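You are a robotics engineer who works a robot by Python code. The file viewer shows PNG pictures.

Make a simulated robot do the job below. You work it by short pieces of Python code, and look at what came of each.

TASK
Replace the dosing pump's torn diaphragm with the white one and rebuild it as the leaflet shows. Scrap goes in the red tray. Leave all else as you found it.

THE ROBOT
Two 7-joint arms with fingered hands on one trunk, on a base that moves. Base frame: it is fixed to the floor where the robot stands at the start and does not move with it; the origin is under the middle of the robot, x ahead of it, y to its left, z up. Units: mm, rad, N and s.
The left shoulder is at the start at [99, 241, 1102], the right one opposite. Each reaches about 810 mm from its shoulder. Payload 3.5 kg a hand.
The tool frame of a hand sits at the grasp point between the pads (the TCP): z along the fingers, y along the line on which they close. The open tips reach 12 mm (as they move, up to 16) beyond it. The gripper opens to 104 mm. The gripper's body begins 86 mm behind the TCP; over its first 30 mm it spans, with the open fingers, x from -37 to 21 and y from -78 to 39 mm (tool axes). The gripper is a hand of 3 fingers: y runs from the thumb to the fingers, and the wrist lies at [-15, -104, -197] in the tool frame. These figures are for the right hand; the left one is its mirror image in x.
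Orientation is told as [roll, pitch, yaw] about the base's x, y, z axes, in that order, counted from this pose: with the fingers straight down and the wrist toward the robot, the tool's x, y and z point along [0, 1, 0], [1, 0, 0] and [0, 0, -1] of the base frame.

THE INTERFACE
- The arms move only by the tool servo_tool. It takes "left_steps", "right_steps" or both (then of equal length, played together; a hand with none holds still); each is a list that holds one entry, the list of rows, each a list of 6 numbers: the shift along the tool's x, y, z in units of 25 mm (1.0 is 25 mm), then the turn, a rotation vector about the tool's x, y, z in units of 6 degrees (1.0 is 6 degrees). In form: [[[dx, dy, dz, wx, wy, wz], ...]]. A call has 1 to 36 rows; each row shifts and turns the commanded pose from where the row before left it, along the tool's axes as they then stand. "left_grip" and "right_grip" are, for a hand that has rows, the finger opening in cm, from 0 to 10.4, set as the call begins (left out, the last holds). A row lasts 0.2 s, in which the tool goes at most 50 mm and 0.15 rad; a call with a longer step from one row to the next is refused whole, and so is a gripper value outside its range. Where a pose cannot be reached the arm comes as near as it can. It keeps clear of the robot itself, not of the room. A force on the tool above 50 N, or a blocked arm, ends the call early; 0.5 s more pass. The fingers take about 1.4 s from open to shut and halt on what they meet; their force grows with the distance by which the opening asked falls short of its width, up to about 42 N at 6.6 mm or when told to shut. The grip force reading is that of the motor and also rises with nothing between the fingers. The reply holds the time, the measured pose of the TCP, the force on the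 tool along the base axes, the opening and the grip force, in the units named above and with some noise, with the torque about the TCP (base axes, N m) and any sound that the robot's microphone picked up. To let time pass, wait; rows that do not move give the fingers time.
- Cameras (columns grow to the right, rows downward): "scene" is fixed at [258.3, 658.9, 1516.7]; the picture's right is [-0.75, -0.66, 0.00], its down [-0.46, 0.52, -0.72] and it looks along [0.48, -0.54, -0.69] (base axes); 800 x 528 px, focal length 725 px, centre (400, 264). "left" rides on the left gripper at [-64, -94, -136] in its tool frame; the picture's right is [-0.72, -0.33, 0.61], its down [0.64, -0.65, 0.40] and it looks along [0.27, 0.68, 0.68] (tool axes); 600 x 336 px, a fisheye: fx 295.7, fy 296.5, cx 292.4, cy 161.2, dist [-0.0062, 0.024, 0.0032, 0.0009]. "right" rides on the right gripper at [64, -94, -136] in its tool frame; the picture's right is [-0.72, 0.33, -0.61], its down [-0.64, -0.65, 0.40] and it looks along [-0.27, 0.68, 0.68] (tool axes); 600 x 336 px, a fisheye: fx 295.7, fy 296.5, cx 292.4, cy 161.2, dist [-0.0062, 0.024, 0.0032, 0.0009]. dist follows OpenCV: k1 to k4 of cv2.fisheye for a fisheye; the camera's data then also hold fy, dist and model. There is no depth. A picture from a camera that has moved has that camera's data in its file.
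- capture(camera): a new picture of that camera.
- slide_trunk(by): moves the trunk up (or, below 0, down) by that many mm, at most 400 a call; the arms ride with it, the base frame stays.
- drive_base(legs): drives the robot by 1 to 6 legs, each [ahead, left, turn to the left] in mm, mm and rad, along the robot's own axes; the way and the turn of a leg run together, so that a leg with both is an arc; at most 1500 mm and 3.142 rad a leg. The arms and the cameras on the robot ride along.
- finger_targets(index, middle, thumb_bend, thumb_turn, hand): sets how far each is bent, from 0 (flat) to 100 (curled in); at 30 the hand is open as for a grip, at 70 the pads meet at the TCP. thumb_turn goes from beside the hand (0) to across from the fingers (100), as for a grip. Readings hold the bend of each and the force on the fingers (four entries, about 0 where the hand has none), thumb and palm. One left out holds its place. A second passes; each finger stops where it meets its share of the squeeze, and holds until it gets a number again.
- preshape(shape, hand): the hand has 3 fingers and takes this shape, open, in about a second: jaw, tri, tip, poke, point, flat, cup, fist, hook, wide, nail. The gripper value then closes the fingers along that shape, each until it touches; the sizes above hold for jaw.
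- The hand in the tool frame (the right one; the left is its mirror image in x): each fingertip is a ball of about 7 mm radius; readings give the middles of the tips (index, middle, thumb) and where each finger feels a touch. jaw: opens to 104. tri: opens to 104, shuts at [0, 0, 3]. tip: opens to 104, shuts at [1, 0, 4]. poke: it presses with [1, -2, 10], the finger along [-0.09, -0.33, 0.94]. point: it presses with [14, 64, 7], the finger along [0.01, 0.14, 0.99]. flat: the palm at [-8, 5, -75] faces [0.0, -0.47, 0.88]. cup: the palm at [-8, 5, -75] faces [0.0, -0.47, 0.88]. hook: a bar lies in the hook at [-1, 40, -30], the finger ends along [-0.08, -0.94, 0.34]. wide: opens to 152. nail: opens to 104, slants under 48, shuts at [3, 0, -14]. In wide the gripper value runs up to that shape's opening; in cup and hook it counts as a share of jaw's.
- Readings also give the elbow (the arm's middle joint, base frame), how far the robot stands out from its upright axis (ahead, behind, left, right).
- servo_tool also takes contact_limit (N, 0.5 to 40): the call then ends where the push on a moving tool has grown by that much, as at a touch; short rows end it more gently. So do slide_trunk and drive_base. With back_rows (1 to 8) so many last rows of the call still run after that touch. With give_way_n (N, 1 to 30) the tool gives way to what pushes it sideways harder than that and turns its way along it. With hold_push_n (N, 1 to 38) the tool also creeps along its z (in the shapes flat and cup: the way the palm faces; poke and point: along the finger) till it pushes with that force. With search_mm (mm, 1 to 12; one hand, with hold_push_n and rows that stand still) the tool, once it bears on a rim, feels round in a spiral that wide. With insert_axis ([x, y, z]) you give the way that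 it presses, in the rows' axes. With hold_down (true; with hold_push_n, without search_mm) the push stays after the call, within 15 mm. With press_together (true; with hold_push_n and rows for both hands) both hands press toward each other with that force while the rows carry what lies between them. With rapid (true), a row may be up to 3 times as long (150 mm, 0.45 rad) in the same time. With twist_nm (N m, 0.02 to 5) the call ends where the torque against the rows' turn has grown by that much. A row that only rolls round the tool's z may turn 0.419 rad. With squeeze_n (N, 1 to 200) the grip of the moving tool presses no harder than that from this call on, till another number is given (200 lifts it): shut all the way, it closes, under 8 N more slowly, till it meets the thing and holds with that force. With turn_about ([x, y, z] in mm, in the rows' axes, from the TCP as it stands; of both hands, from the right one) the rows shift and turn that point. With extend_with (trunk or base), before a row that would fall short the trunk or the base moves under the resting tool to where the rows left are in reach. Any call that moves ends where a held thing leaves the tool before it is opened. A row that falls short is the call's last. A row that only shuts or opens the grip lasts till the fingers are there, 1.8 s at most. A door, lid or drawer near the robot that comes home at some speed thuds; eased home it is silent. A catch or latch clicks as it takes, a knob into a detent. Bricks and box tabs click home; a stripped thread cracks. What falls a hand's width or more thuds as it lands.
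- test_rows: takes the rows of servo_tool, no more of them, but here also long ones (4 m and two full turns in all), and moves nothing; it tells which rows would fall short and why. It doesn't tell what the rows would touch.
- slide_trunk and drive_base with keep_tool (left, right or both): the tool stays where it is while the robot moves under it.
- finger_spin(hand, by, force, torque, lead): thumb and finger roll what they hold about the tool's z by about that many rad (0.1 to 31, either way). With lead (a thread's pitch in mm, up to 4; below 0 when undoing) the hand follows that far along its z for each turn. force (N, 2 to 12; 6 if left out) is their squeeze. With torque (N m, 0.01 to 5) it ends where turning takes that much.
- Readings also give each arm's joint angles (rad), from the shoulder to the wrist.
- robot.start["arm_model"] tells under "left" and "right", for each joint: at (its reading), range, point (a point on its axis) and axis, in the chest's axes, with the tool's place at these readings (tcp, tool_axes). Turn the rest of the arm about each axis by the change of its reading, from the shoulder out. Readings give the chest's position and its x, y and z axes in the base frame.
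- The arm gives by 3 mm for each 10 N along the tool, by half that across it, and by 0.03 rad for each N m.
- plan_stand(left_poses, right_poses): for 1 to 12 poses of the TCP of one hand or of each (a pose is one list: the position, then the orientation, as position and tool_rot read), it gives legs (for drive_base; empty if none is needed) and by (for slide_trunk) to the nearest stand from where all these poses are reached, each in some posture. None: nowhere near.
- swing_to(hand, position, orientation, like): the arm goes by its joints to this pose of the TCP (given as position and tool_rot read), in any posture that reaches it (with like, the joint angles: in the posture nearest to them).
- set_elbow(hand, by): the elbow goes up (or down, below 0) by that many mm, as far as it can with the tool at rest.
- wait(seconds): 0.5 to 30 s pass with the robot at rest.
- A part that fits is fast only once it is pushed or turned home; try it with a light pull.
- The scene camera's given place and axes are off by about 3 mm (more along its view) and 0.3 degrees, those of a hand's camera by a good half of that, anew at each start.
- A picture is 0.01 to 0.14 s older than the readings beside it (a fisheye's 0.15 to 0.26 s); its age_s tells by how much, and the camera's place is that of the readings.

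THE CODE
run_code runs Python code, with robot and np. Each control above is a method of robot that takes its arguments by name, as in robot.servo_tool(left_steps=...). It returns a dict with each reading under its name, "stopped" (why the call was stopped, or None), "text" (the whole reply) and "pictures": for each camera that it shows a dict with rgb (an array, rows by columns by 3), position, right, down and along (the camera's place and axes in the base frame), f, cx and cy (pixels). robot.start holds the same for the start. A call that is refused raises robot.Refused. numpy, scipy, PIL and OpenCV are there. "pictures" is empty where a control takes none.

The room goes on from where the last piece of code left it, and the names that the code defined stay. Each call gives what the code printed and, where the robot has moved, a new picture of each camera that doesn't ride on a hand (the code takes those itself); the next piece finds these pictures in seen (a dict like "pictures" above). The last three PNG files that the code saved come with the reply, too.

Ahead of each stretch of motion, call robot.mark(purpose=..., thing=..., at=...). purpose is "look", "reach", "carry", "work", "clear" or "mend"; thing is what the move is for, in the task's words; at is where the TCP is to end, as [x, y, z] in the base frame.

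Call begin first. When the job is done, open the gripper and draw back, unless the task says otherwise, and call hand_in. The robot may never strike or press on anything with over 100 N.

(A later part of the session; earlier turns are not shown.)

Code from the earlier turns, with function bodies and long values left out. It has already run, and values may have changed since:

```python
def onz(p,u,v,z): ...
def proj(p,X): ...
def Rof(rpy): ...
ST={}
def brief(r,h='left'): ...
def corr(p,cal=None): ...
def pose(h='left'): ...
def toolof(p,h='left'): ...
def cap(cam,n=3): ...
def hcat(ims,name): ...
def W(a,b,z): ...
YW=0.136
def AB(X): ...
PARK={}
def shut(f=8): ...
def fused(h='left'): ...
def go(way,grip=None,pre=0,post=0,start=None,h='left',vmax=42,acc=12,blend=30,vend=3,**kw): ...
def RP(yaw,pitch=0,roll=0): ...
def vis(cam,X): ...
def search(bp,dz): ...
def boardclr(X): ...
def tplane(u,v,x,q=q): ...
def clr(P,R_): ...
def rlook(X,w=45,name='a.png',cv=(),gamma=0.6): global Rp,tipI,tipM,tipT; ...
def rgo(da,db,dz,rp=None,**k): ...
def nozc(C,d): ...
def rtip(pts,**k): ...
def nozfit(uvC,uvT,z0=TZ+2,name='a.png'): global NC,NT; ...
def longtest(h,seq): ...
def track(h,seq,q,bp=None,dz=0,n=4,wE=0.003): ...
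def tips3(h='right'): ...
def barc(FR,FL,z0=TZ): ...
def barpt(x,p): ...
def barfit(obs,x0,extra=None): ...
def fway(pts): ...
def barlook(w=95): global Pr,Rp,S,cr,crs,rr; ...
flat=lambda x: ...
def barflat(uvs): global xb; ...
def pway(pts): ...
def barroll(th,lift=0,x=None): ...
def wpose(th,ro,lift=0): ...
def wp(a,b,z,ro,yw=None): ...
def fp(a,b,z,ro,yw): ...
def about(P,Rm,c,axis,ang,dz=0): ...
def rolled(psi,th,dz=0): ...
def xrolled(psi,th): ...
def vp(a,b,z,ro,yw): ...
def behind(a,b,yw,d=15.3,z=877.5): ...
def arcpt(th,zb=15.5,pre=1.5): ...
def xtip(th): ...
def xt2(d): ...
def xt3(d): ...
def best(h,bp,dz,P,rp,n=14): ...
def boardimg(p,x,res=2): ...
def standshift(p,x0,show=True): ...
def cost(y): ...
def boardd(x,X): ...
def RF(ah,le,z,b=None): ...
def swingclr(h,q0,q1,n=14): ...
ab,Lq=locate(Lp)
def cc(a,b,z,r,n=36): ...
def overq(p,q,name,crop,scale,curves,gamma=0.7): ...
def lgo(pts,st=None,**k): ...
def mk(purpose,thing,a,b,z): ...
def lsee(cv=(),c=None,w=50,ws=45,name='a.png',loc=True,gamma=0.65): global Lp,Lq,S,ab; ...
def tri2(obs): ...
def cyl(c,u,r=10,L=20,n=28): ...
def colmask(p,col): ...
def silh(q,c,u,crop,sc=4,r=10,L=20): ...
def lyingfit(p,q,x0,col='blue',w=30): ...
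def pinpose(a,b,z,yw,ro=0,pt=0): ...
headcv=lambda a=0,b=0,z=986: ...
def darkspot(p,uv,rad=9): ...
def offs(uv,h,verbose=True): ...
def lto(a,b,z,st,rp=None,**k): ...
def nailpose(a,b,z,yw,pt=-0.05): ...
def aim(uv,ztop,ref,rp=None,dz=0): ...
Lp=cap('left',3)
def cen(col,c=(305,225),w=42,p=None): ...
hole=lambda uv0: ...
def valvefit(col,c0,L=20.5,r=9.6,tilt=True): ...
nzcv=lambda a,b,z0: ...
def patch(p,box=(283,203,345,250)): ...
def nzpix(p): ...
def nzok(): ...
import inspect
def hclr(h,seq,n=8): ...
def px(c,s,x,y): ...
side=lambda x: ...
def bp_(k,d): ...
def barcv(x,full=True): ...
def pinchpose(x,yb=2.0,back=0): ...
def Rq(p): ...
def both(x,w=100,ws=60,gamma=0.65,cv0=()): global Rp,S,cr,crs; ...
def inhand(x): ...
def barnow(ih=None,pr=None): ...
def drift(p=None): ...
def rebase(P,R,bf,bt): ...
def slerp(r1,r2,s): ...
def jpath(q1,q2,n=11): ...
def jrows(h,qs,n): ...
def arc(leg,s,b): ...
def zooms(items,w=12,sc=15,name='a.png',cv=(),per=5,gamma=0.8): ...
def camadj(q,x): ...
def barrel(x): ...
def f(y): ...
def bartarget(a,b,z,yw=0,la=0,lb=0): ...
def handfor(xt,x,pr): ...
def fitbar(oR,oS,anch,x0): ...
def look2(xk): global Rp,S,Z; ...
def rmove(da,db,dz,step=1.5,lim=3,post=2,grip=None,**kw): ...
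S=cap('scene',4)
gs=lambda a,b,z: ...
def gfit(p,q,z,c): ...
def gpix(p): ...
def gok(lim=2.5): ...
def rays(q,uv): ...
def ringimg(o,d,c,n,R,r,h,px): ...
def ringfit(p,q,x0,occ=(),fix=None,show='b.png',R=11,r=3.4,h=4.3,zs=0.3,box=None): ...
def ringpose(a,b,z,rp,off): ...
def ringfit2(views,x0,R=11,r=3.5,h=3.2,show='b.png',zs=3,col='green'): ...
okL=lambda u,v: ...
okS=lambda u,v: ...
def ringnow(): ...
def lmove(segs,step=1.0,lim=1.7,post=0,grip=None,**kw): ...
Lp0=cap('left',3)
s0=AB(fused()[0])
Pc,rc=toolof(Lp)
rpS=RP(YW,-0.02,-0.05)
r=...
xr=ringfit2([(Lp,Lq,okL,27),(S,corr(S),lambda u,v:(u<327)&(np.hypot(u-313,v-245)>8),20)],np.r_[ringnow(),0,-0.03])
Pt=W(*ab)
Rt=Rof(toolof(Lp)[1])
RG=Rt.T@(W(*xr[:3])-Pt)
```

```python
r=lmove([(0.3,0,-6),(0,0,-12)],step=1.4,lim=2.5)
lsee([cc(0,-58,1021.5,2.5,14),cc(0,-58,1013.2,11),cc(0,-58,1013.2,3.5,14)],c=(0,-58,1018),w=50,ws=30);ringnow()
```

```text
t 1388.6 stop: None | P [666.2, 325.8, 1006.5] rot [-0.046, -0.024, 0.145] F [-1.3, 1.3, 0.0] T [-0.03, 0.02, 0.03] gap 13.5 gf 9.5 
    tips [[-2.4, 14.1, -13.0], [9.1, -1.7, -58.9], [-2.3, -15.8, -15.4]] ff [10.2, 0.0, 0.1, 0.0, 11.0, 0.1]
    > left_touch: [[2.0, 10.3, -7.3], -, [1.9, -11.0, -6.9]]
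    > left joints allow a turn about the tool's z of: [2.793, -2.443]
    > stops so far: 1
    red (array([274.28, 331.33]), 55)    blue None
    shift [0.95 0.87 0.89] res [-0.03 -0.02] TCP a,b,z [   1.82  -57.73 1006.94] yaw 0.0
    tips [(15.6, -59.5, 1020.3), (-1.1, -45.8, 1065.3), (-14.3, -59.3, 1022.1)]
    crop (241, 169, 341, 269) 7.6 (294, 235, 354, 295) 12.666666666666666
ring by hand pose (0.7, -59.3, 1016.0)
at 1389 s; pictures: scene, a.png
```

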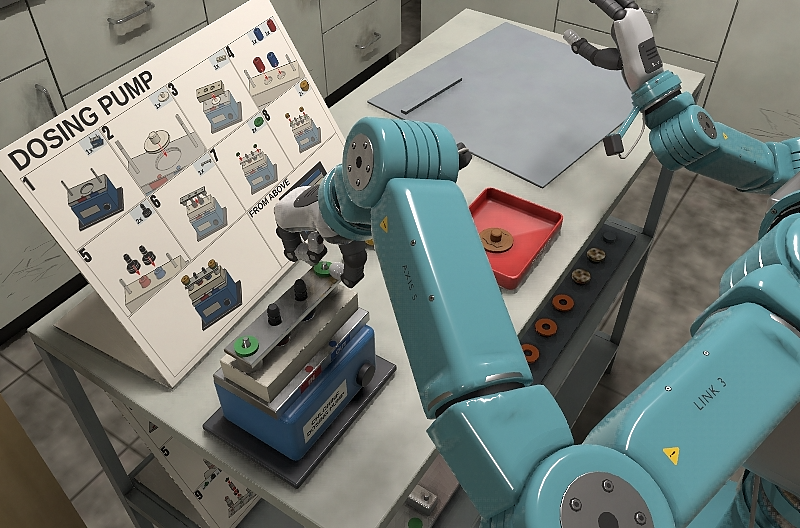

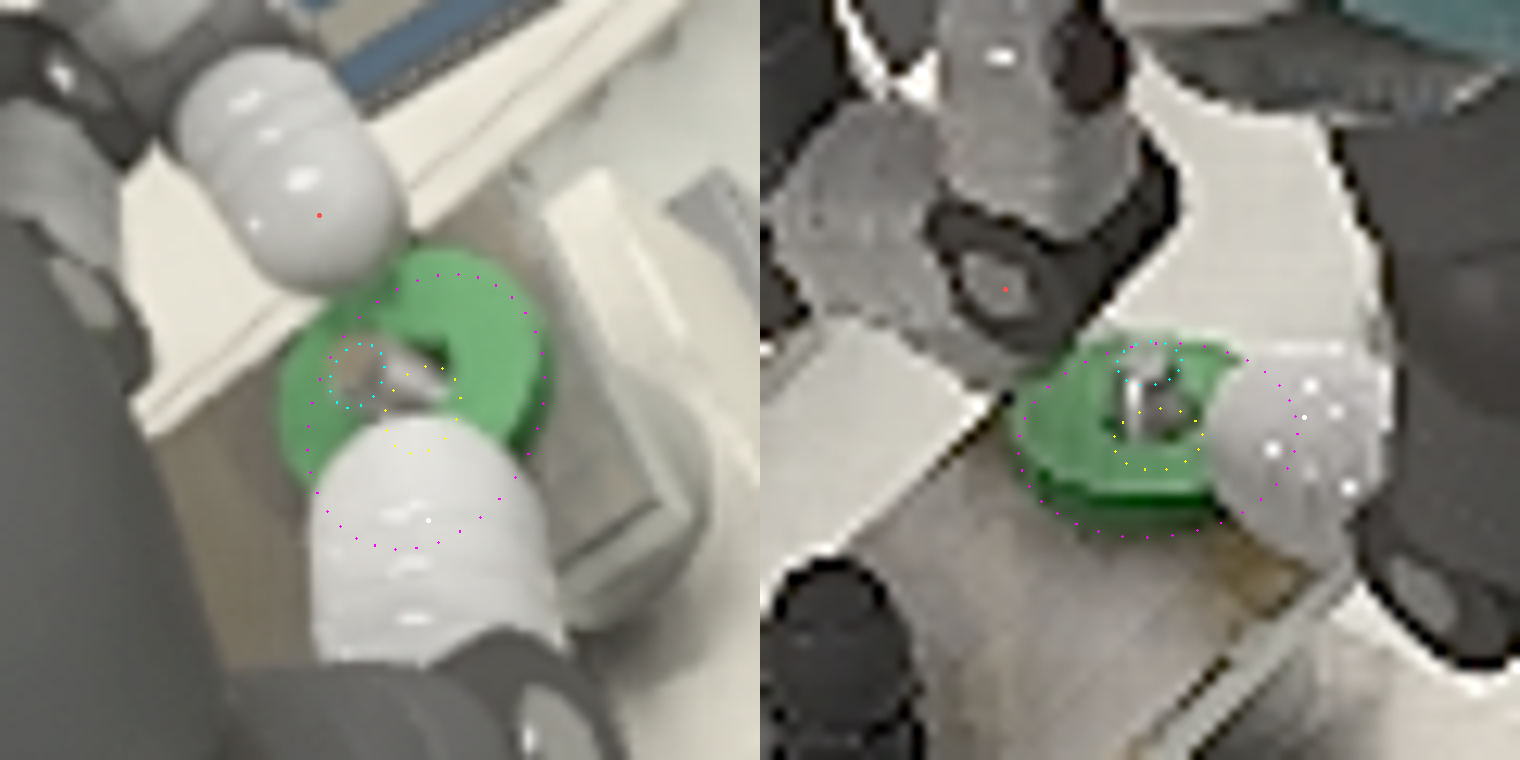

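```python
r=lmove([(-0.3,0.5,-2.5)],step=1.3,lim=3.5)
mk('clear','second green spacer',2,-58,1045)
r=brief(robot.servo_tool(left_steps=[[[0]*6]*3],left_grip=3.0))
assert r['left_finger_gap']>26
s0=AB(fused()[0])
r=go([(W(s0[0],s0[1],1028),fused()[1]),(W(6,-85,1052),RP(YW,-0.01))],vmax=14,acc=5,vend=3,blend=8,post=2)
lsee([cc(0,k*58,1013.2,11) for k in (1,-1)],c=(0,-30,1013),w=90,ws=60)
```

```text
t 1389.4 stop: None | P [667.0, 326.5, 1004.8] rot [-0.048, -0.026, 0.145] F [0.0, 1.2, 1.8] T [-0.01, -0.02, 0.03] gap 13.6 gf 9.7 
    tips [[-2.4, 14.1, -13.0], [9.1, -1.7, -58.9], [-2.3, -16.0, -15.6]] ff [12.4, 0.0, 0.0, 0.1, 10.6, 0.0]
    > left_touch: [[1.7, 10.7, -7.4], -, [1.0, -11.5, -7.1]]
    > left joints allow a turn about the tool's z of: [2.793, -2.443]
    > stops so far: 1
t 1390.9 stop: None | P [667.5, 325.9, 1003.0] rot [-0.046, -0.023, 0.146] F [0.8, -0.3, 0.5] T [-0.01, -0.01, -0.02] gap 29.9 gf 0.1 
    tips [[-2.0, 21.1, -12.8], [8.9, -4.5, -47.2], [-1.7, -22.6, -15.5]] ff [0.1, 0.1, 0.1, 0.1, 0.1, 0.0]
    > left_mean force: [0.01, 0.18, 0.74]
    > right_mean force: [-0.08, -0.14, 0.01]
    > left joints allow a turn about the tool's z of: [2.793, -2.443]
    > stops so far: 1
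t 1392.8 stop: None | P [674.9, 302.7, 1052.6] rot [-0.003, -0.004, 0.136] F [-0.2, -0.5, -0.3] T [0.0, 0.01, 0.0] gap 29.7 gf 0.1 
    tips [[-2.0, 21.1, -12.8], [8.9, -4.5, -47.2], [-1.7, -22.6, -15.5]] ff [0.0, 0.0, 0.1, 0.1, 0.0, 0.0]
    > left_mean force: [-0.4, -0.41, -0.03]
    > right_mean force: [0.22, -0.15, -0.27]
    > left joints allow a turn about the tool's z of: [2.094, -2.094]
    > stops so far: 1
    rows 7 camP [ 675.8  299.6 1053. ] [-0.0036, -0.0057, 0.1342] q [2.159, 1.524, -1.41, 2.053, 1.389, -1.546, 0.724] elbow [360.8, 437.7, 1121.3]
    red None    blue (array([325.49, 327.2 ]), 42)
    shift [-0.77  0.02 -0.1 ] res [0.01 0.02] TCP a,b,z [   5.81  -83.8  1052.9 ] yaw -0.01
    tips [(26.8, -86.0, 1065.8), (1.1, -74.7, 1100.0), (-16.9, -85.2, 1068.3)]
    crop (192, 192, 372, 372) 4.222222222222222 (247, 226, 367, 346) 6.333333333333333
at 1393 s; pictures: scene, a.png
```

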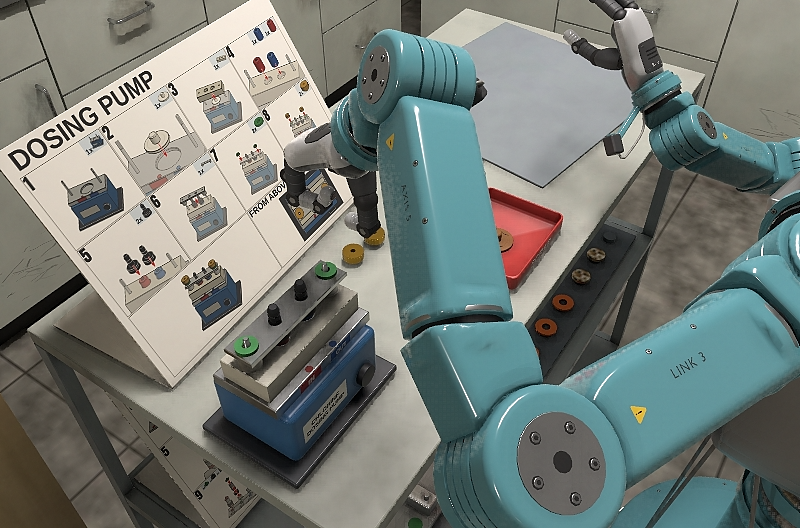

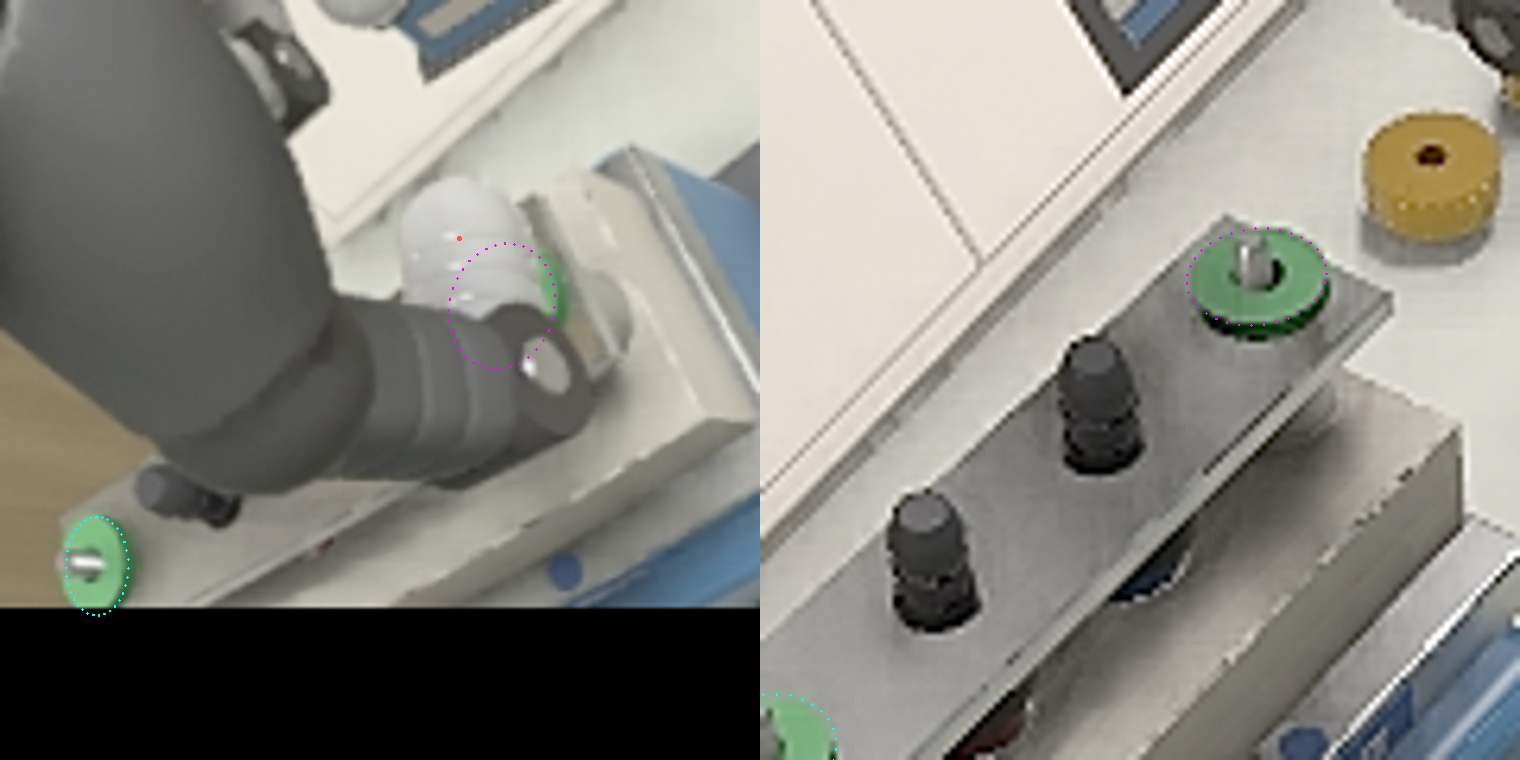

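```python
import types
fs=[k for k,v in globals().items() if isinstance(v,types.FunctionType)];print(fs)
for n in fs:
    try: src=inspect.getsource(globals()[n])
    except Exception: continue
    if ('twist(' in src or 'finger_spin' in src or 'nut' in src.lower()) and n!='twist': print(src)
hcat([overq(PARK[k]['img'],corr(PARK[k]['img']),None,(250,173,350,273),7,[],0.7) for k in ('nutL','nutR')]+[overq(S,corr(S),None,(335,215,395,275),11.66,[],0.7)],'a.png')
```

```text
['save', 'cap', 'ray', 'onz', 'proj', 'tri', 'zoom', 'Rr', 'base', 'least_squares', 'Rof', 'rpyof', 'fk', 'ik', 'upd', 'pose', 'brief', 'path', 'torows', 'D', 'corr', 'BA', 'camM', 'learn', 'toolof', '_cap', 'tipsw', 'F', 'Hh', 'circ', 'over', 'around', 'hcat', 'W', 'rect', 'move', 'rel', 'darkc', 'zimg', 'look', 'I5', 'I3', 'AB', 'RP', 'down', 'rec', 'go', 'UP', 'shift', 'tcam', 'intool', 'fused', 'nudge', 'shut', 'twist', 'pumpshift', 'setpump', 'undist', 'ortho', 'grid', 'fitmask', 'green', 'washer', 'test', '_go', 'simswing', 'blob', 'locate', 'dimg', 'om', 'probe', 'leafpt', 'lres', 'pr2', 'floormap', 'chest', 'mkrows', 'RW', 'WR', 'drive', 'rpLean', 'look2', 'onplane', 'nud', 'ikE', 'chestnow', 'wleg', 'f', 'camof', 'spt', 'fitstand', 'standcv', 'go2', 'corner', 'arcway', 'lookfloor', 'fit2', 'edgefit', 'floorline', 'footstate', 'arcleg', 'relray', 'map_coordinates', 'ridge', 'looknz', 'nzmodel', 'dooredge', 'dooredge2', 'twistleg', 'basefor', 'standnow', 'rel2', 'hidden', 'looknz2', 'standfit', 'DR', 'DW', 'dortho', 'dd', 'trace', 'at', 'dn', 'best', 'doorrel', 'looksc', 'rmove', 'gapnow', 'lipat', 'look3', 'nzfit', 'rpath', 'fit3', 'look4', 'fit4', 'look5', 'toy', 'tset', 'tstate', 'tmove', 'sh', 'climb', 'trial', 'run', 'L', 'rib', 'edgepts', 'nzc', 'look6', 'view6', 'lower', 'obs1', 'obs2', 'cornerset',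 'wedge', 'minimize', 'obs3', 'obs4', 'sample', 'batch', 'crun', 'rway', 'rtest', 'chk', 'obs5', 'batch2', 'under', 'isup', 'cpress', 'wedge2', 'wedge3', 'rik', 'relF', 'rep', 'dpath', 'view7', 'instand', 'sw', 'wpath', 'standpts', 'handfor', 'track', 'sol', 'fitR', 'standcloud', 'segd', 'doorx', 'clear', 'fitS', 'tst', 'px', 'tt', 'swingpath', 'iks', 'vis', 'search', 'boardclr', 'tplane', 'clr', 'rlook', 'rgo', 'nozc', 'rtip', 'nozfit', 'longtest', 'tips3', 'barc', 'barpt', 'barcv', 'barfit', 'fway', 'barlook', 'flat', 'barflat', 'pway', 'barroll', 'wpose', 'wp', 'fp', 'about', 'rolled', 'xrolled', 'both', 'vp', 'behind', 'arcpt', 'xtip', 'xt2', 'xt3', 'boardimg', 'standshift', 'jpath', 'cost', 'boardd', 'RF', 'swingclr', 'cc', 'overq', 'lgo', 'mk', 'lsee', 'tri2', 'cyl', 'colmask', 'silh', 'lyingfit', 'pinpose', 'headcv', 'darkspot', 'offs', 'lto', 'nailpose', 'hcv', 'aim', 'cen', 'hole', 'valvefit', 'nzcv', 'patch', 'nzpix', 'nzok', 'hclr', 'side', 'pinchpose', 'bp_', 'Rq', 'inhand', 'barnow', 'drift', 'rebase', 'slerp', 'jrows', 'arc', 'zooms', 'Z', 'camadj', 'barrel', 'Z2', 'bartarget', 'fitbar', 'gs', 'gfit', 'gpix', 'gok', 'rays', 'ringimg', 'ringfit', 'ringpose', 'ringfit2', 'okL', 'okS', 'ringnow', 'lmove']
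at 1393 s; pictures: none, as the robot has not moved
```

```python
ims=[overq(PARK[k]['img'],corr(PARK[k]['img']),None,(250,173,350,273),7,[],0.7) for k in ('nutL','nutR')]+[overq(S,corr(S),None,(335,215,395,275),11.66,[],0.7)]
print([i.size for i in ims]);hcat(ims,'n.png')
```

```text
[(700, 700), (700, 700), (699, 699)]
at 1393 s; pictures: none, as the robot has not moved
```

```python
hcat([i.resize((600,600)) for i in ims],'n.png')
```

```text
at 1393 s; pictures: n.png
```

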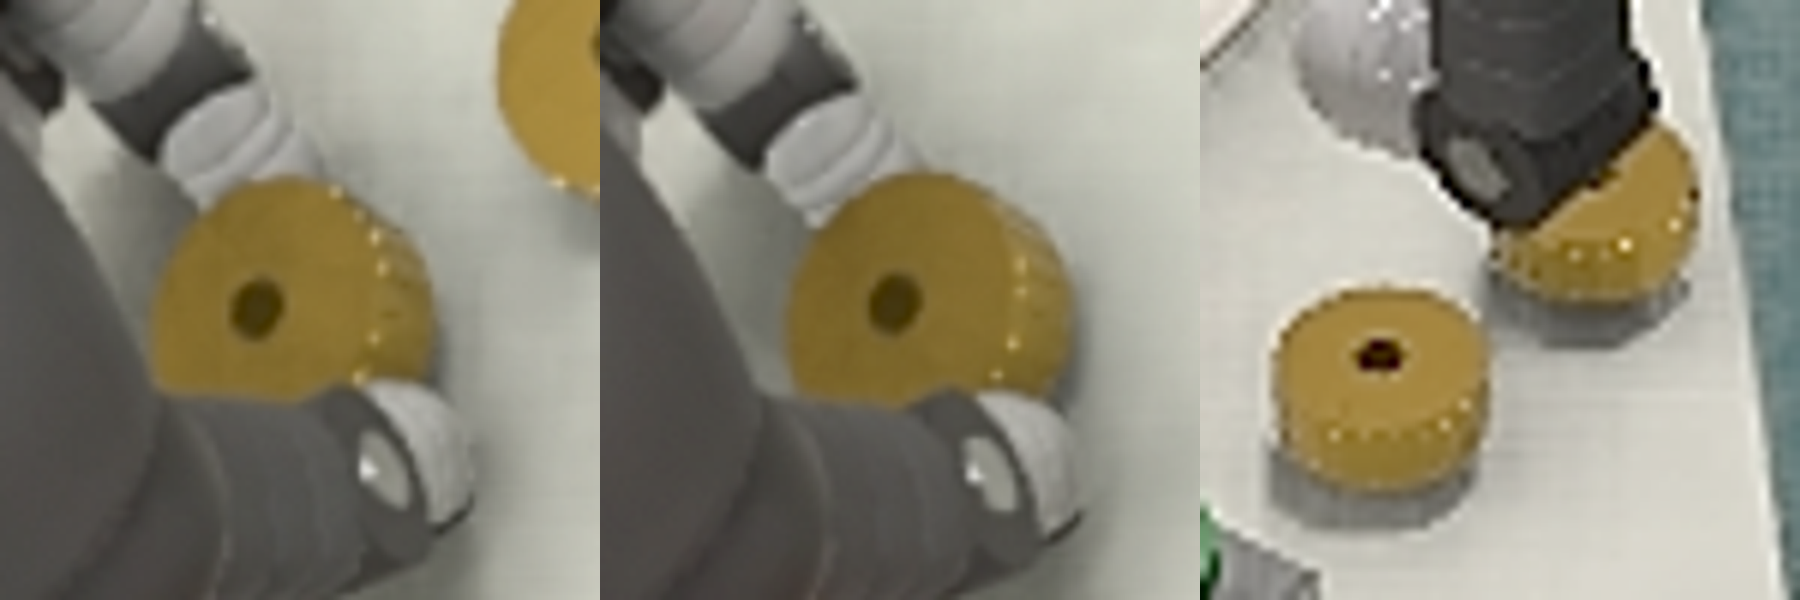

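```python
cN=AB(onz(corr(S),352.5,250,876.5));print(cN,AB(onz(corr(S),374.5,232.5,876.5)))
mk('reach','thumb nut',cN[0],cN[1],874)
r=brief(robot.preshape(shape='tip',hand='left'))
rp=RP(YW)
way=[(W(20,-160,1045),rp),(W(62,-210,970),rp),pinpose(cN[0],cN[1],925,0),pinpose(cN[0],cN[1],898,0)]
print(hclr('left',way+[pinpose(cN[0],cN[1],870.5,0)]))
r=go(way,grip=4.0,vmax=32,acc=9,post=2,blend=[30,30,15])
nutcv=lambda a,b,zt:[cc(a,b,zt,14),cc(a,b,zt,2.8,14),cc(a,b,zt-12,14)]
lsee(nutcv(*cN),c=(cN[0],cN[1],880),w=60,ws=30,loc=False)
uv=darkspot(Lp,proj(Lq,W(*cN))[0],7);print(uv,AB(onz(Lq,*uv,876.5)))
```

```text
(87.5, -211.5, 876.5) (83.1, -255.5, 876.5)
t 1393.7 stop: None | P [674.9, 302.7, 1052.4] rot [-0.003, -0.004, 0.136] F [0.0, -0.1, 0.3] T [0.02, 0.0, -0.02] gap 97.1 gf 0.0 
    tips [[0.6, 56.4, 3.0], [8.9, -4.5, -47.2], [-1.0, -57.6, 1.6]] ff [0.0, 0.0, 0.0, 0.0, 0.0, 0.0]
    > stops so far: 1
[85, 42, 29, 16]
t 1396.8 stop: None | P [775.4, 186.7, 902.4] rot [0.005, -0.001, 0.145] F [1.1, 1.1, 0.8] T [0.0, 0.01, 0.03] gap 40.8 gf 0.0 
    tips [[-0.2, 27.4, 4.1], [8.9, -4.5, -47.2], [0.3, -28.8, 2.9]] ff [0.0, 0.0, 0.1, 0.0, 0.0, 0.0]
    > left_mean force: [-0.17, -0.21, 0.29]
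    > right_mean force: [-0.4, 0.09, -0.29]
    > left joints allow a turn about the tool's z of: [2.618, -2.618]
    > stops so far: 1
    rows 12 camP [775.9 185.3 901.8] [0.0036, 0.0006, 0.1451] q [1.801, 1.114, -1.599, 1.923, 0.984, -1.251, 1.148] elbow [474.2, 386.3, 1105.9]
cam TCP [  89.2 -211.4  901.8] fused (88.7, -211.4, 901.8)
    tips [(116.6, -211.6, 897.7), (84.7, -202.7, 949.0), (60.4, -211.1, 898.9)]
    crop (261, 173, 381, 293) 6.333333333333333 (322, 218, 382, 278) 12.666666666666666
[325.2  233.65] (87.8, -212.3, 876.5)
at 1397 s; pictures: scene, a.png
```

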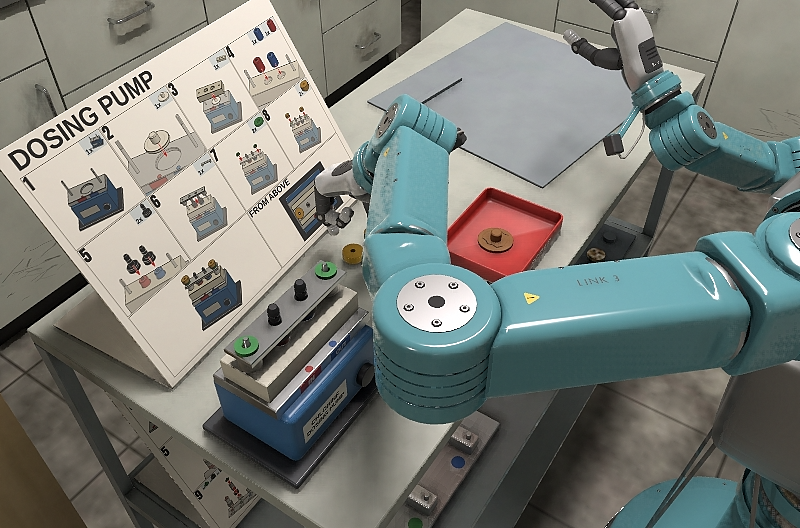

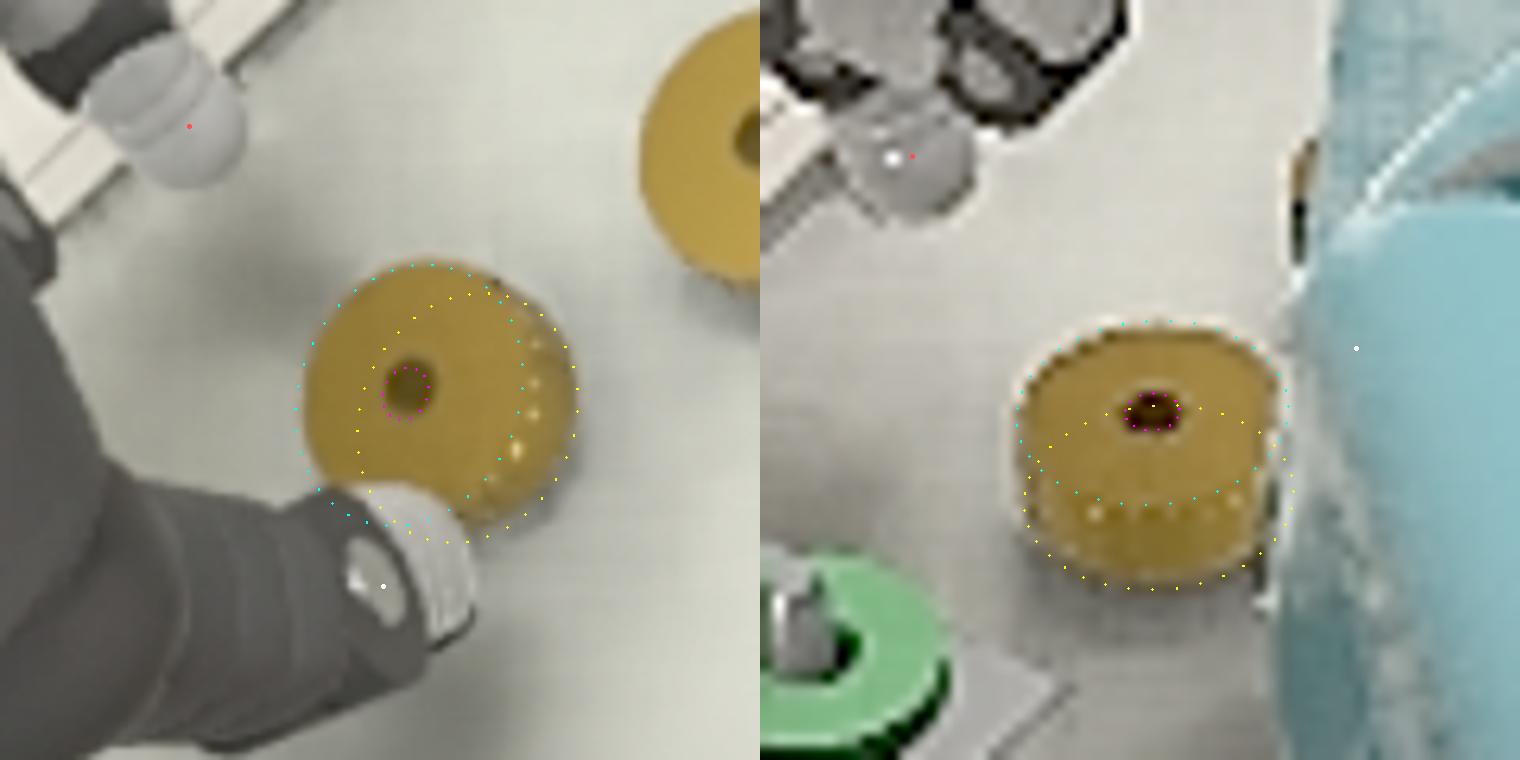

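```python
NUT=np.array([0,-0.6,-2.0])
tg,rp,st=aim(uv,876.5,NUT,rp=RP(YW))
r=go([(tg+[0,0,13],rp),(tg,rp)],start=st,grip=3.7,vmax=9,acc=4,vend=2,post=2,blend=6)
lsee(nutcv(87.8,-212.3,876.5),c=(87.8,-212.3,874),w=50,ws=30,loc=False)
uv=darkspot(Lp,proj(Lq,W(87.8,-212.3,876.5))[0],7);print(uv,AB(onz(Lq,*uv,876.5)),'ref',proj(Lq,toolof(Lp)[0]+Rof(toolof(Lp)[1])@NUT))
```

```text
part (87.8, -212.3, 876.5) move [ -0.8  -0.9 -27.3]
t 1398.3 stop: None | P [775.1, 185.9, 875.0] rot [0.005, -0.001, 0.145] F [-0.5, -1.6, -0.6] T [0.02, 0.05, 0.0] gap 34.1 gf 0.0 
    tips [[0.0, 26.3, 3.5], [8.9, -4.5, -47.2], [-0.1, -25.6, 2.6]] ff [0.1, 0.1, 0.0, 0.1, 0.0, 0.0]
    > left_mean force: [-0.06, 0.14, -0.15]
    > right_mean force: [0.2, 0.04, -0.44]
    > left joints allow a turn about the tool's z of: [2.618, -2.618]
    > stops so far: 1
    rows 5 camP [775.5 184.1 873.6] [0.0043, 0.0011, 0.1435] q [1.744, 1.11, -1.614, 1.922, 0.925, -1.208, 1.185] elbow [474.0, 382.8, 1092.7]
cam TCP [  88.6 -212.5  873.6] fused (88.2, -212.3, 874.0)
    tips [(114.9, -212.5, 870.1), (84.2, -203.8, 920.8), (63.0, -212.6, 871.0)]
    crop (250, 174, 350, 274) 7.6 (322, 220, 382, 280) 12.666666666666666
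[299.18 223.75] (87.1, -213.0, 876.5) ref [[299.06 223.33]]
at 1398 s; pictures: scene, a.png
```

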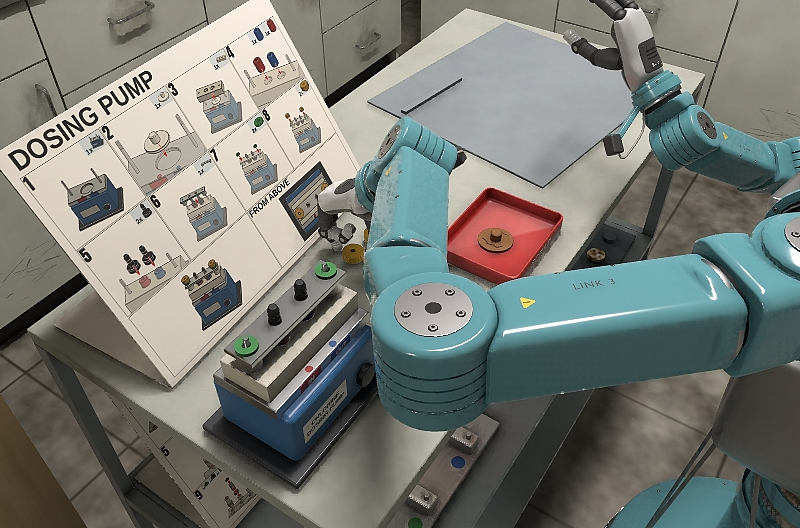

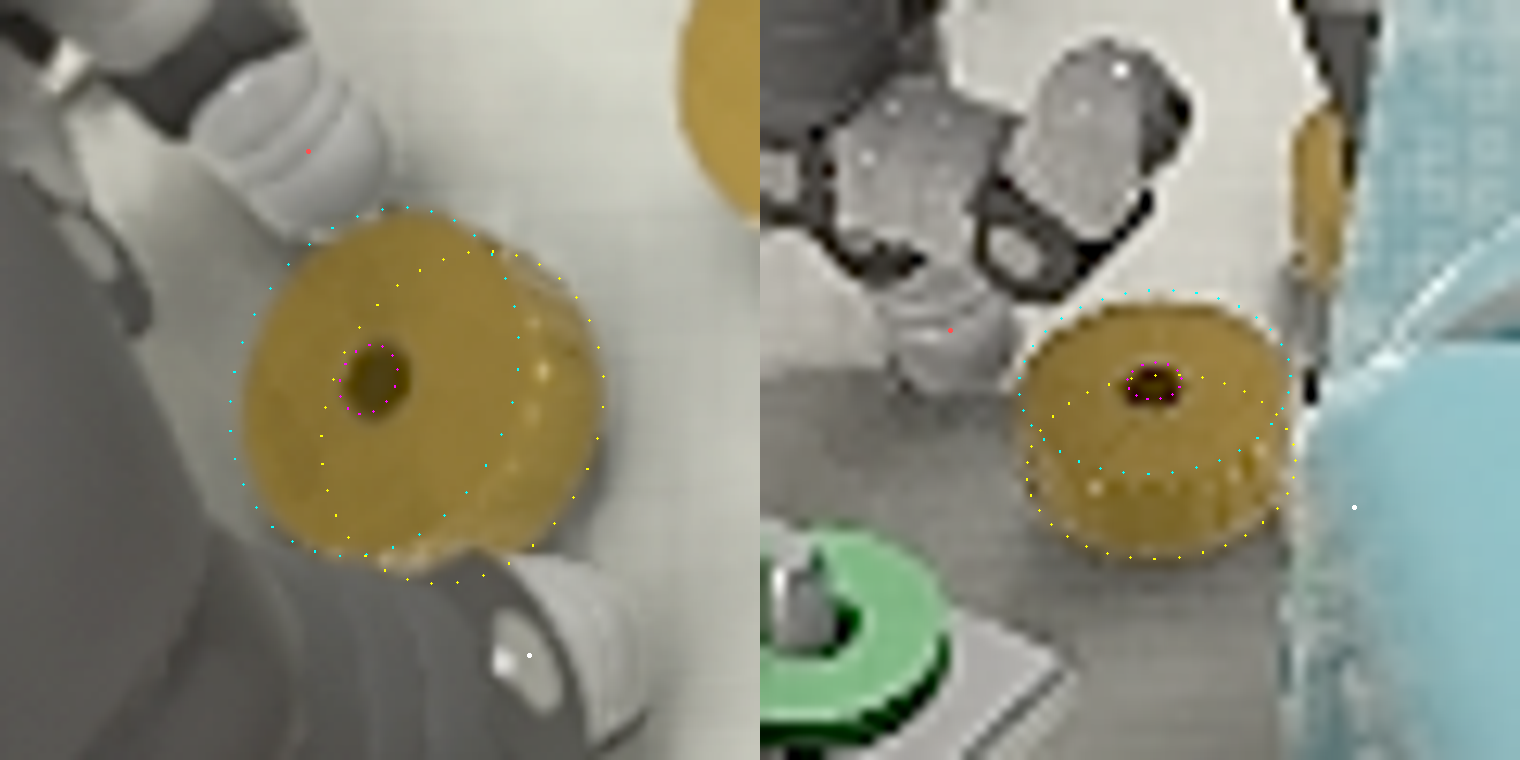

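```python
r=shut(12)
Lp0=cap('left',3);n0=darkspot(Lp0,(299,223.5),7);print('hole',n0)
assert 20<r['left_finger_gap']<28
def nok(lim=2.5):
    n=darkspot(cap('left',2),n0,7);print('   gf',ST['left_finger_force'],'hole',n.round(2),'ref',n0.round(2));return np.abs(n-n0).max()<lim and ST['left_finger_force']>7
mk('carry','thumb nut',0.6,58,1032)
s0=AB(fused()[0])
r=lto(s0[0]-2,s0[1],s0[2]+16,s0,vmax=6,acc=3,vend=3,post=2)
nok();Pc,rc=pose();X=AB(Pc+Rof(rc)@NUT);lsee(nutcv(*X),w=50,ws=30,loc=False)
```

```text
t 1399.7 stop: None | P [775.0, 186.0, 874.9] rot [0.005, -0.001, 0.145] F [0.4, 0.1, -0.1] T [-0.03, 0.01, 0.0] gap 21.1 gf 5.3 
    tips [[-0.6, 17.6, 4.1], [9.2, -3.7, -51.6], [0.2, -19.1, 2.2]] ff [10.8, 0.0, 0.0, 0.0, 11.0, 0.1]
    > left_mean force: [-0.02, -0.03, 0.04]
    > left_touch: [[0.0, 14.4, 4.1], -, [0.5, -13.6, 2.9]]
    > right_mean force: [-0.13, 0.2, -0.14]
    > left joints allow a turn about the tool's z of: [2.618, -2.618]
    > stops so far: 1
hole [296.97 224.58]
t 1401.4 stop: None | P [773.7, 185.2, 891.6] rot [0.005, -0.001, 0.145] F [0.2, -0.7, -0.4] T [0.0, -0.01, -0.02] gap 20.0 gf 12.2 
    tips [[0.8, 18.4, 3.6], [8.2, -1.6, -58.8], [0.2, -19.1, 2.2]] ff [9.8, 0.0, 0.0, 0.0, 9.9, 0.1]
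    > left_mean force: [-0.12, -0.28, -0.58]
    > left_touch: [[0.9, 13.9, 3.8], -, [0.8, -14.3, 3.3]]
    > right_mean force: [0.01, 0.0, -0.18]
    > left joints allow a turn about the tool's z of: [2.618, -2.618]
    > stops so far: 1
    rows 4 camP [773.9 183.4 890.1] [0.0028, -0.0006, 0.144] q [1.77, 1.117, -1.592, 1.934, 0.958, -1.243, 1.166] elbow [476.8, 386.5, 1099.6]
   gf 12.2 hole [297.12 224.45] ref [296.97 224.58]
cam TCP [  86.9 -213.   890.1] fused (86.6, -212.8, 890.6)
    tips [(105.3, -212.2, 886.5), (85.3, -205.0, 948.9), (67.8, -212.8, 887.9)]
    crop (250, 173, 350, 273) 7.6 (322, 211, 382, 271) 12.666666666666666
at 1401 s; pictures: scene, a.png
```

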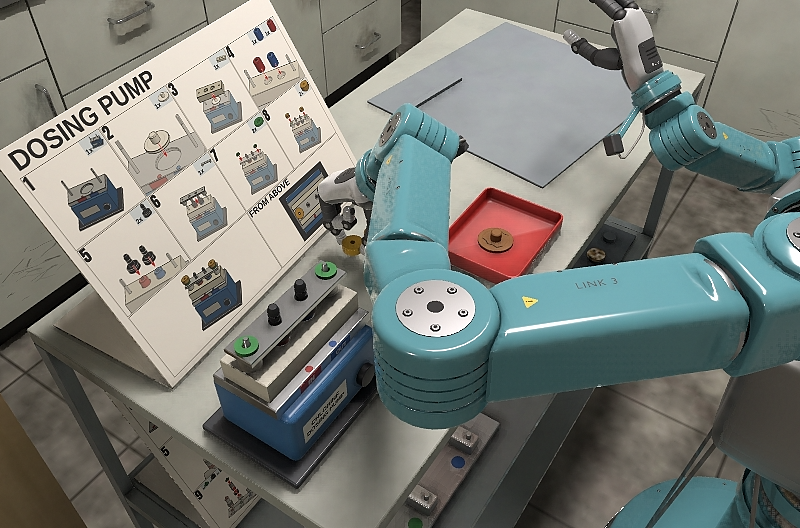

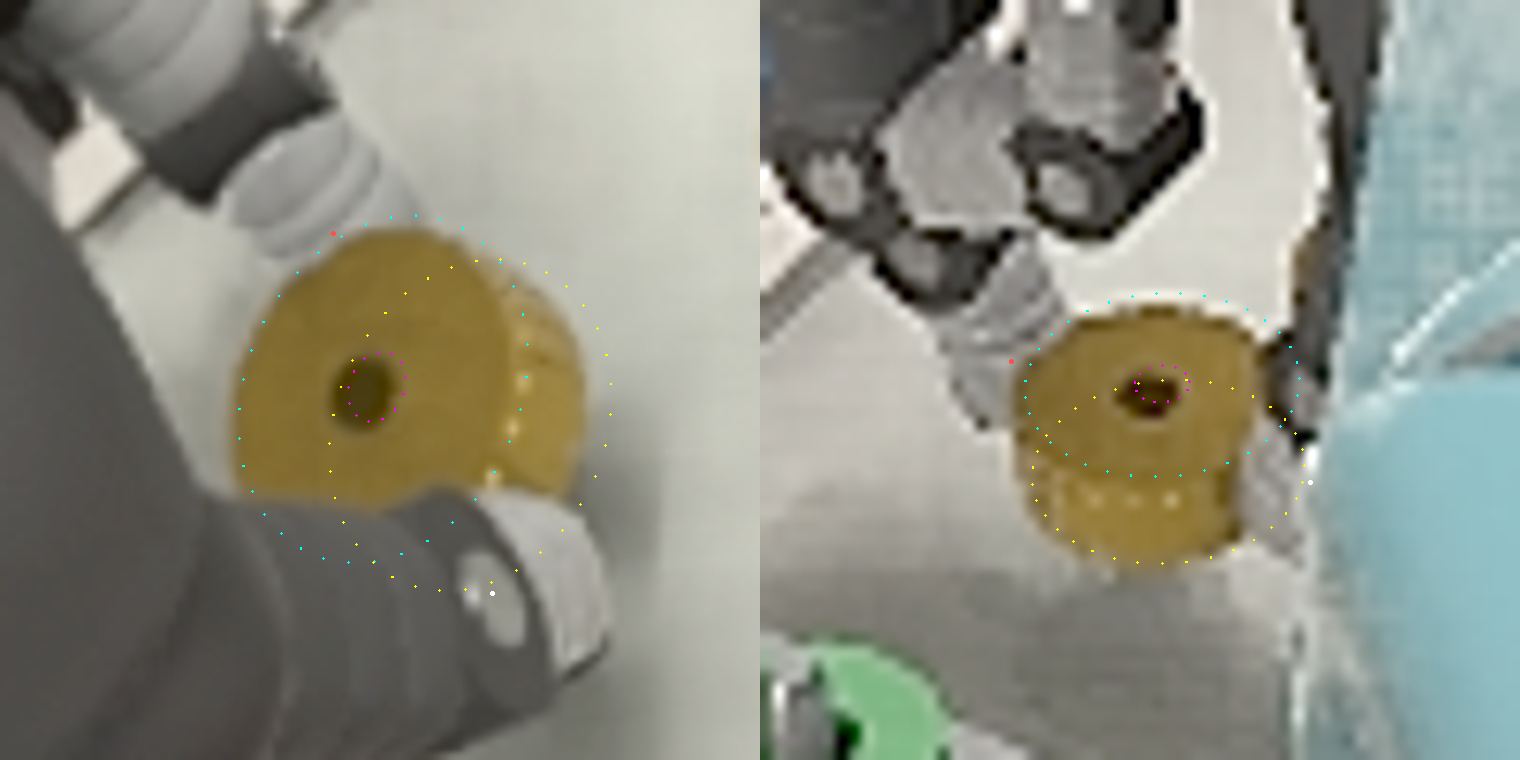

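```python
rp=RP(YW);NUTh=np.array([1.0,-0.5,-2.0])
r=go([(W(68,-205,925),rp),(W(30,-170,1010),rp),(W(12,-120,1056),rp)],vmax=15,acc=4,vend=7)
assert nok()
r=go([ringpose(0,50,1059,rp,NUTh),ringpose(0,58,1052,rp,NUTh),ringpose(0,58,1042.5,rp,NUTh)],vmax=15,acc=4,vend=2,blend=8,post=2)
nok();lsee(nutcv(0,58,1042.5)+[cc(0,58,1021.5,2.5,14)],c=(0,58,1032),w=50,ws=30)
def nutnow(ztop=None,us=None):
    P=W(*ab)+Rof(toolof(Lp)[1])@NUTh;uL=darkspot(Lp,proj(Lq,P)[0],7);print('hole px',uL.round(2),'at hand height',AB(onz(Lq,*uL,P[2])))
    try:
        uS=darkspot(S,proj(corr(S),P)[0] if us is None else us,5);X,e=tri2([(Lq,uL),(corr(S),uS)]);print('scene px',uS.round(2),'triangulated',AB(X),e,'in tool',(Rof(toolof(Lp)[1]).T@(X-W(*ab))).round(2));return np.array(AB(X))
    except Exception as e: print(e)
X=nutnow()
```

```text
t 1405.0 stop: None | P [684.8, 267.8, 1054.8] rot [0.005, -0.002, 0.145] F [-0.1, -0.4, -0.8] T [0.0, 0.0, 0.02] gap 20.4 gf 11.6 
    tips [[0.2, 17.3, 3.1], [8.2, -1.6, -58.8], [0.2, -19.1, 2.2]] ff [11.5, 0.0, 0.0, 0.0, 11.6, 0.0]
    > left_touch: [[1.0, 13.3, 4.0], -, [0.9, -13.9, 2.7]]
    > left joints allow a turn about the tool's z of: [2.269, -2.269]
    > stops so far: 1
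    rows 16 camP [ 686.6  265.6 1054.8] [0.0022, -0.0013, 0.1443] q [2.101, 1.421, -1.358, 2.072, 1.361, -1.587, 0.841] elbow [388.9, 429.9, 1128.5]
   gf 11.6 hole [296.57 225.05] ref [296.97 224.58]
t 1408.9 stop: None | P [649.1, 439.6, 1040.8] rot [-0.008, 0.002, 0.145] F [-0.7, -0.5, -0.4] T [0.03, 0.0, -0.04] gap 20.0 gf 5.1 
    tips [[0.0, 18.6, 4.4], [8.2, -1.6, -58.8], [0.2, -19.1, 2.2]] ff [6.2, 0.0, 0.0, 0.1, 6.2, 0.0]
    > left_mean force: [0.05, 0.09, -0.51]
    > left_touch: [[1.3, 14.0, 4.2], -, [1.7, -13.7, 3.7]]
    > right_mean force: [0.15, -0.32, 0.02]
    > left joints allow a turn about the tool's z of: [1.571, -1.047]
    > stops so far: 1
    rows 16 camP [ 649.4  437.2 1039.9] [-0.0085, 0.0041, 0.1437] q [2.066, 1.735, -1.323, 1.773, 1.47, -1.459, 0.255] elbow [300.2, 445.5, 1100.3]
   gf 5.1 hole [296.3  225.09] ref [296.97 224.58]
    red (array([418.19, 255.08]), 76)    blue (array([459.39, 222.96]), 76)
    shift [ 0.28  0.32 -0.05] res [-0.07 -0.11  0.06  0.11] TCP a,b,z [   0.49   56.29 1039.84] yaw -0.0004
    tips [(19.1, 56.2, 1035.4), (-0.9, 65.0, 1098.6), (-18.6, 56.5, 1037.7)]
    crop (256, 178, 356, 278) 7.6 (212, 300, 272, 360) 12.666666666666666
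hole px [296.32 225.12] at hand height (0.1, 58.4, 1041.8)
scene px [240.98 324.47] triangulated (0.2, 58.6, 1041.3) [ 0.25  0.3  -0.41 -0.4 ] in tool [ 2.35 -0.28 -1.46]
at 1409 s; pictures: scene, a.png
```

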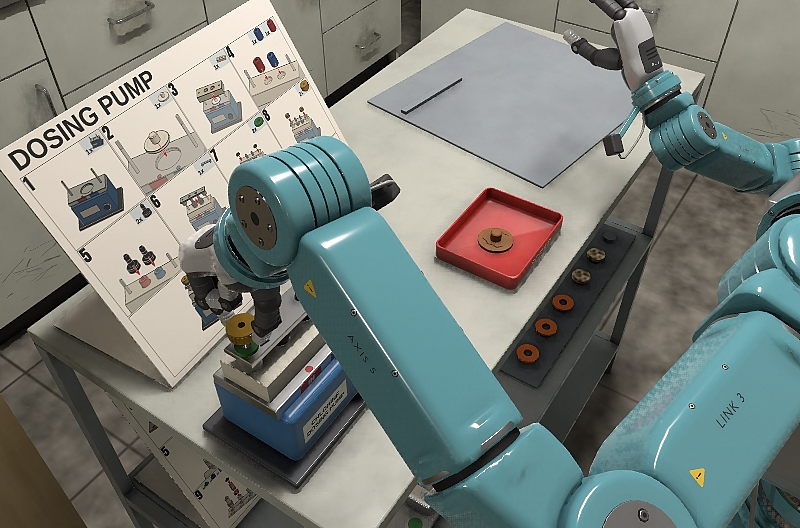

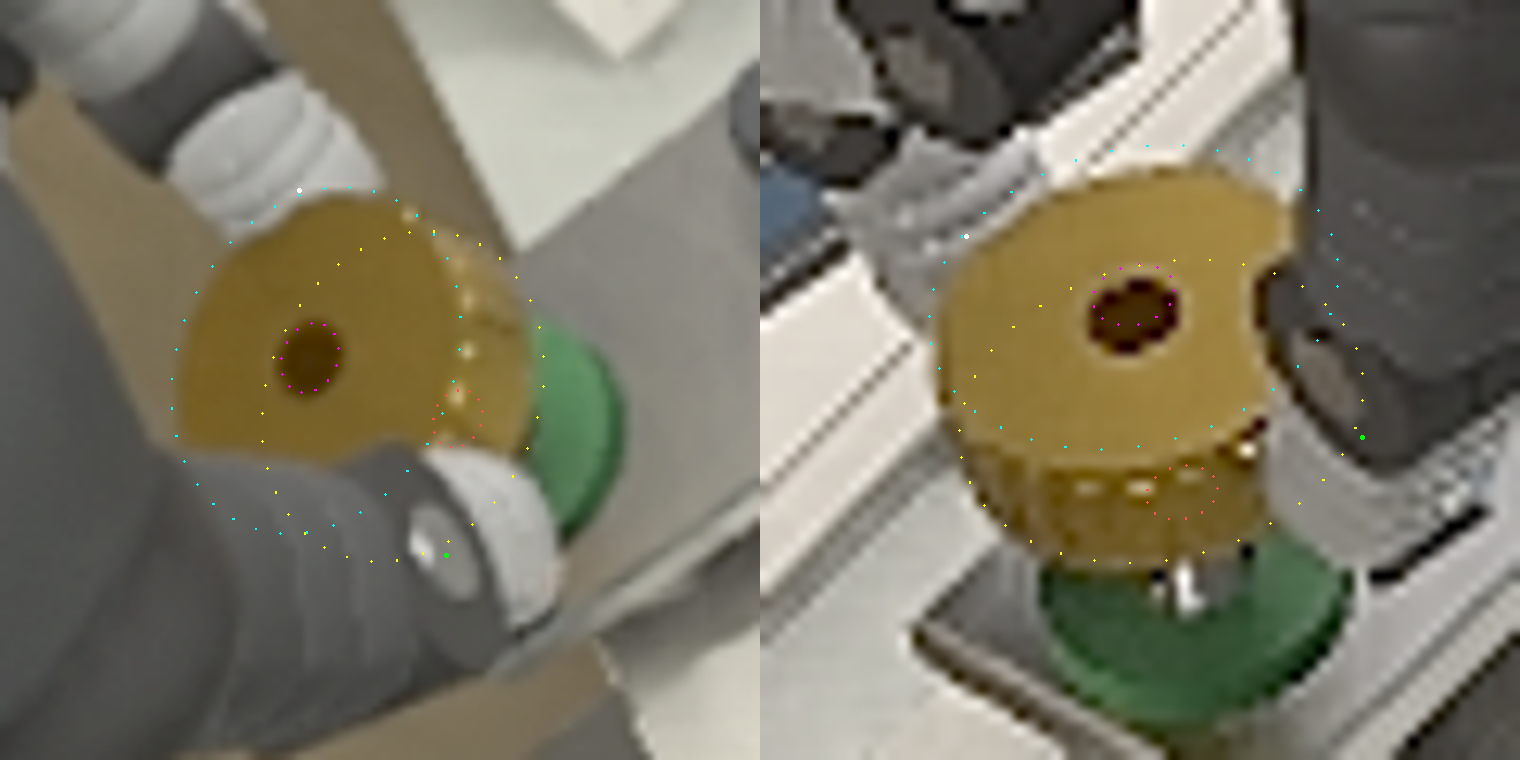

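```python
NUTh=np.array([2.3,-0.3,-1.6])
r=lmove([(-0.2,-0.6,-2.5),(0,0,-8)],step=1.0,lim=1.8)
lsee(nutcv(0,58,1033.7),c=(0,58,1028),w=50,ws=30);X=nutnow()
```

```text
t 1411.7 stop: stopped in row 11 (left hand): the force on the tool changed by as much as was asked; the commanded pose now lies on the row's line, as far along as the tool got | P [649.5, 437.6, 1032.1] rot [-0.007, 0.002, 0.145] F [1.1, 0.5, 0.5] T [0.01, -0.04, 0.02] gap 21.0 gf 6.3 
    tips [[0.0, 18.6, 4.4], [9.3, -1.7, -57.6], [0.2, -19.1, 2.2]] ff [7.2, 0.0, 0.0, 0.0, 6.4, 0.0]
    > left_touch: [[0.8, 13.7, 3.7], -, [0.4, -13.9, 3.4]]
    > left joints allow a turn about the tool's z of: [1.571, -1.047]
    > stops so far: 1
    > stopped in row 11 (left hand): the force on the tool changed by as much as was asked; the commanded pose now lies on the row's line, as far along as the tool got
    red (array([413.62, 254.14]), 80)    blue (array([456.12, 221.16]), 82)
    shift [ 1.39 -0.41  0.21] res [-0.04 -0.09  0.04  0.06] TCP a,b,z [  -0.27   54.94 1032.29] yaw -0.0006
    tips [(18.3, 54.9, 1027.9), (-1.9, 64.7, 1089.8), (-19.4, 55.1, 1030.1)]
    crop (251, 177, 351, 277) 7.6 (213, 303, 273, 363) 12.666666666666666
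hole px [295.42 225.21] at hand height (0.0, 57.9, 1033.9)
scene px [243.03 329.58] triangulated (-0.1, 57.9, 1033.7) [ 0.15  0.18 -0.25 -0.25] in tool [ 2.93  0.19 -1.47]
at 1412 s; pictures: scene, a.png
```

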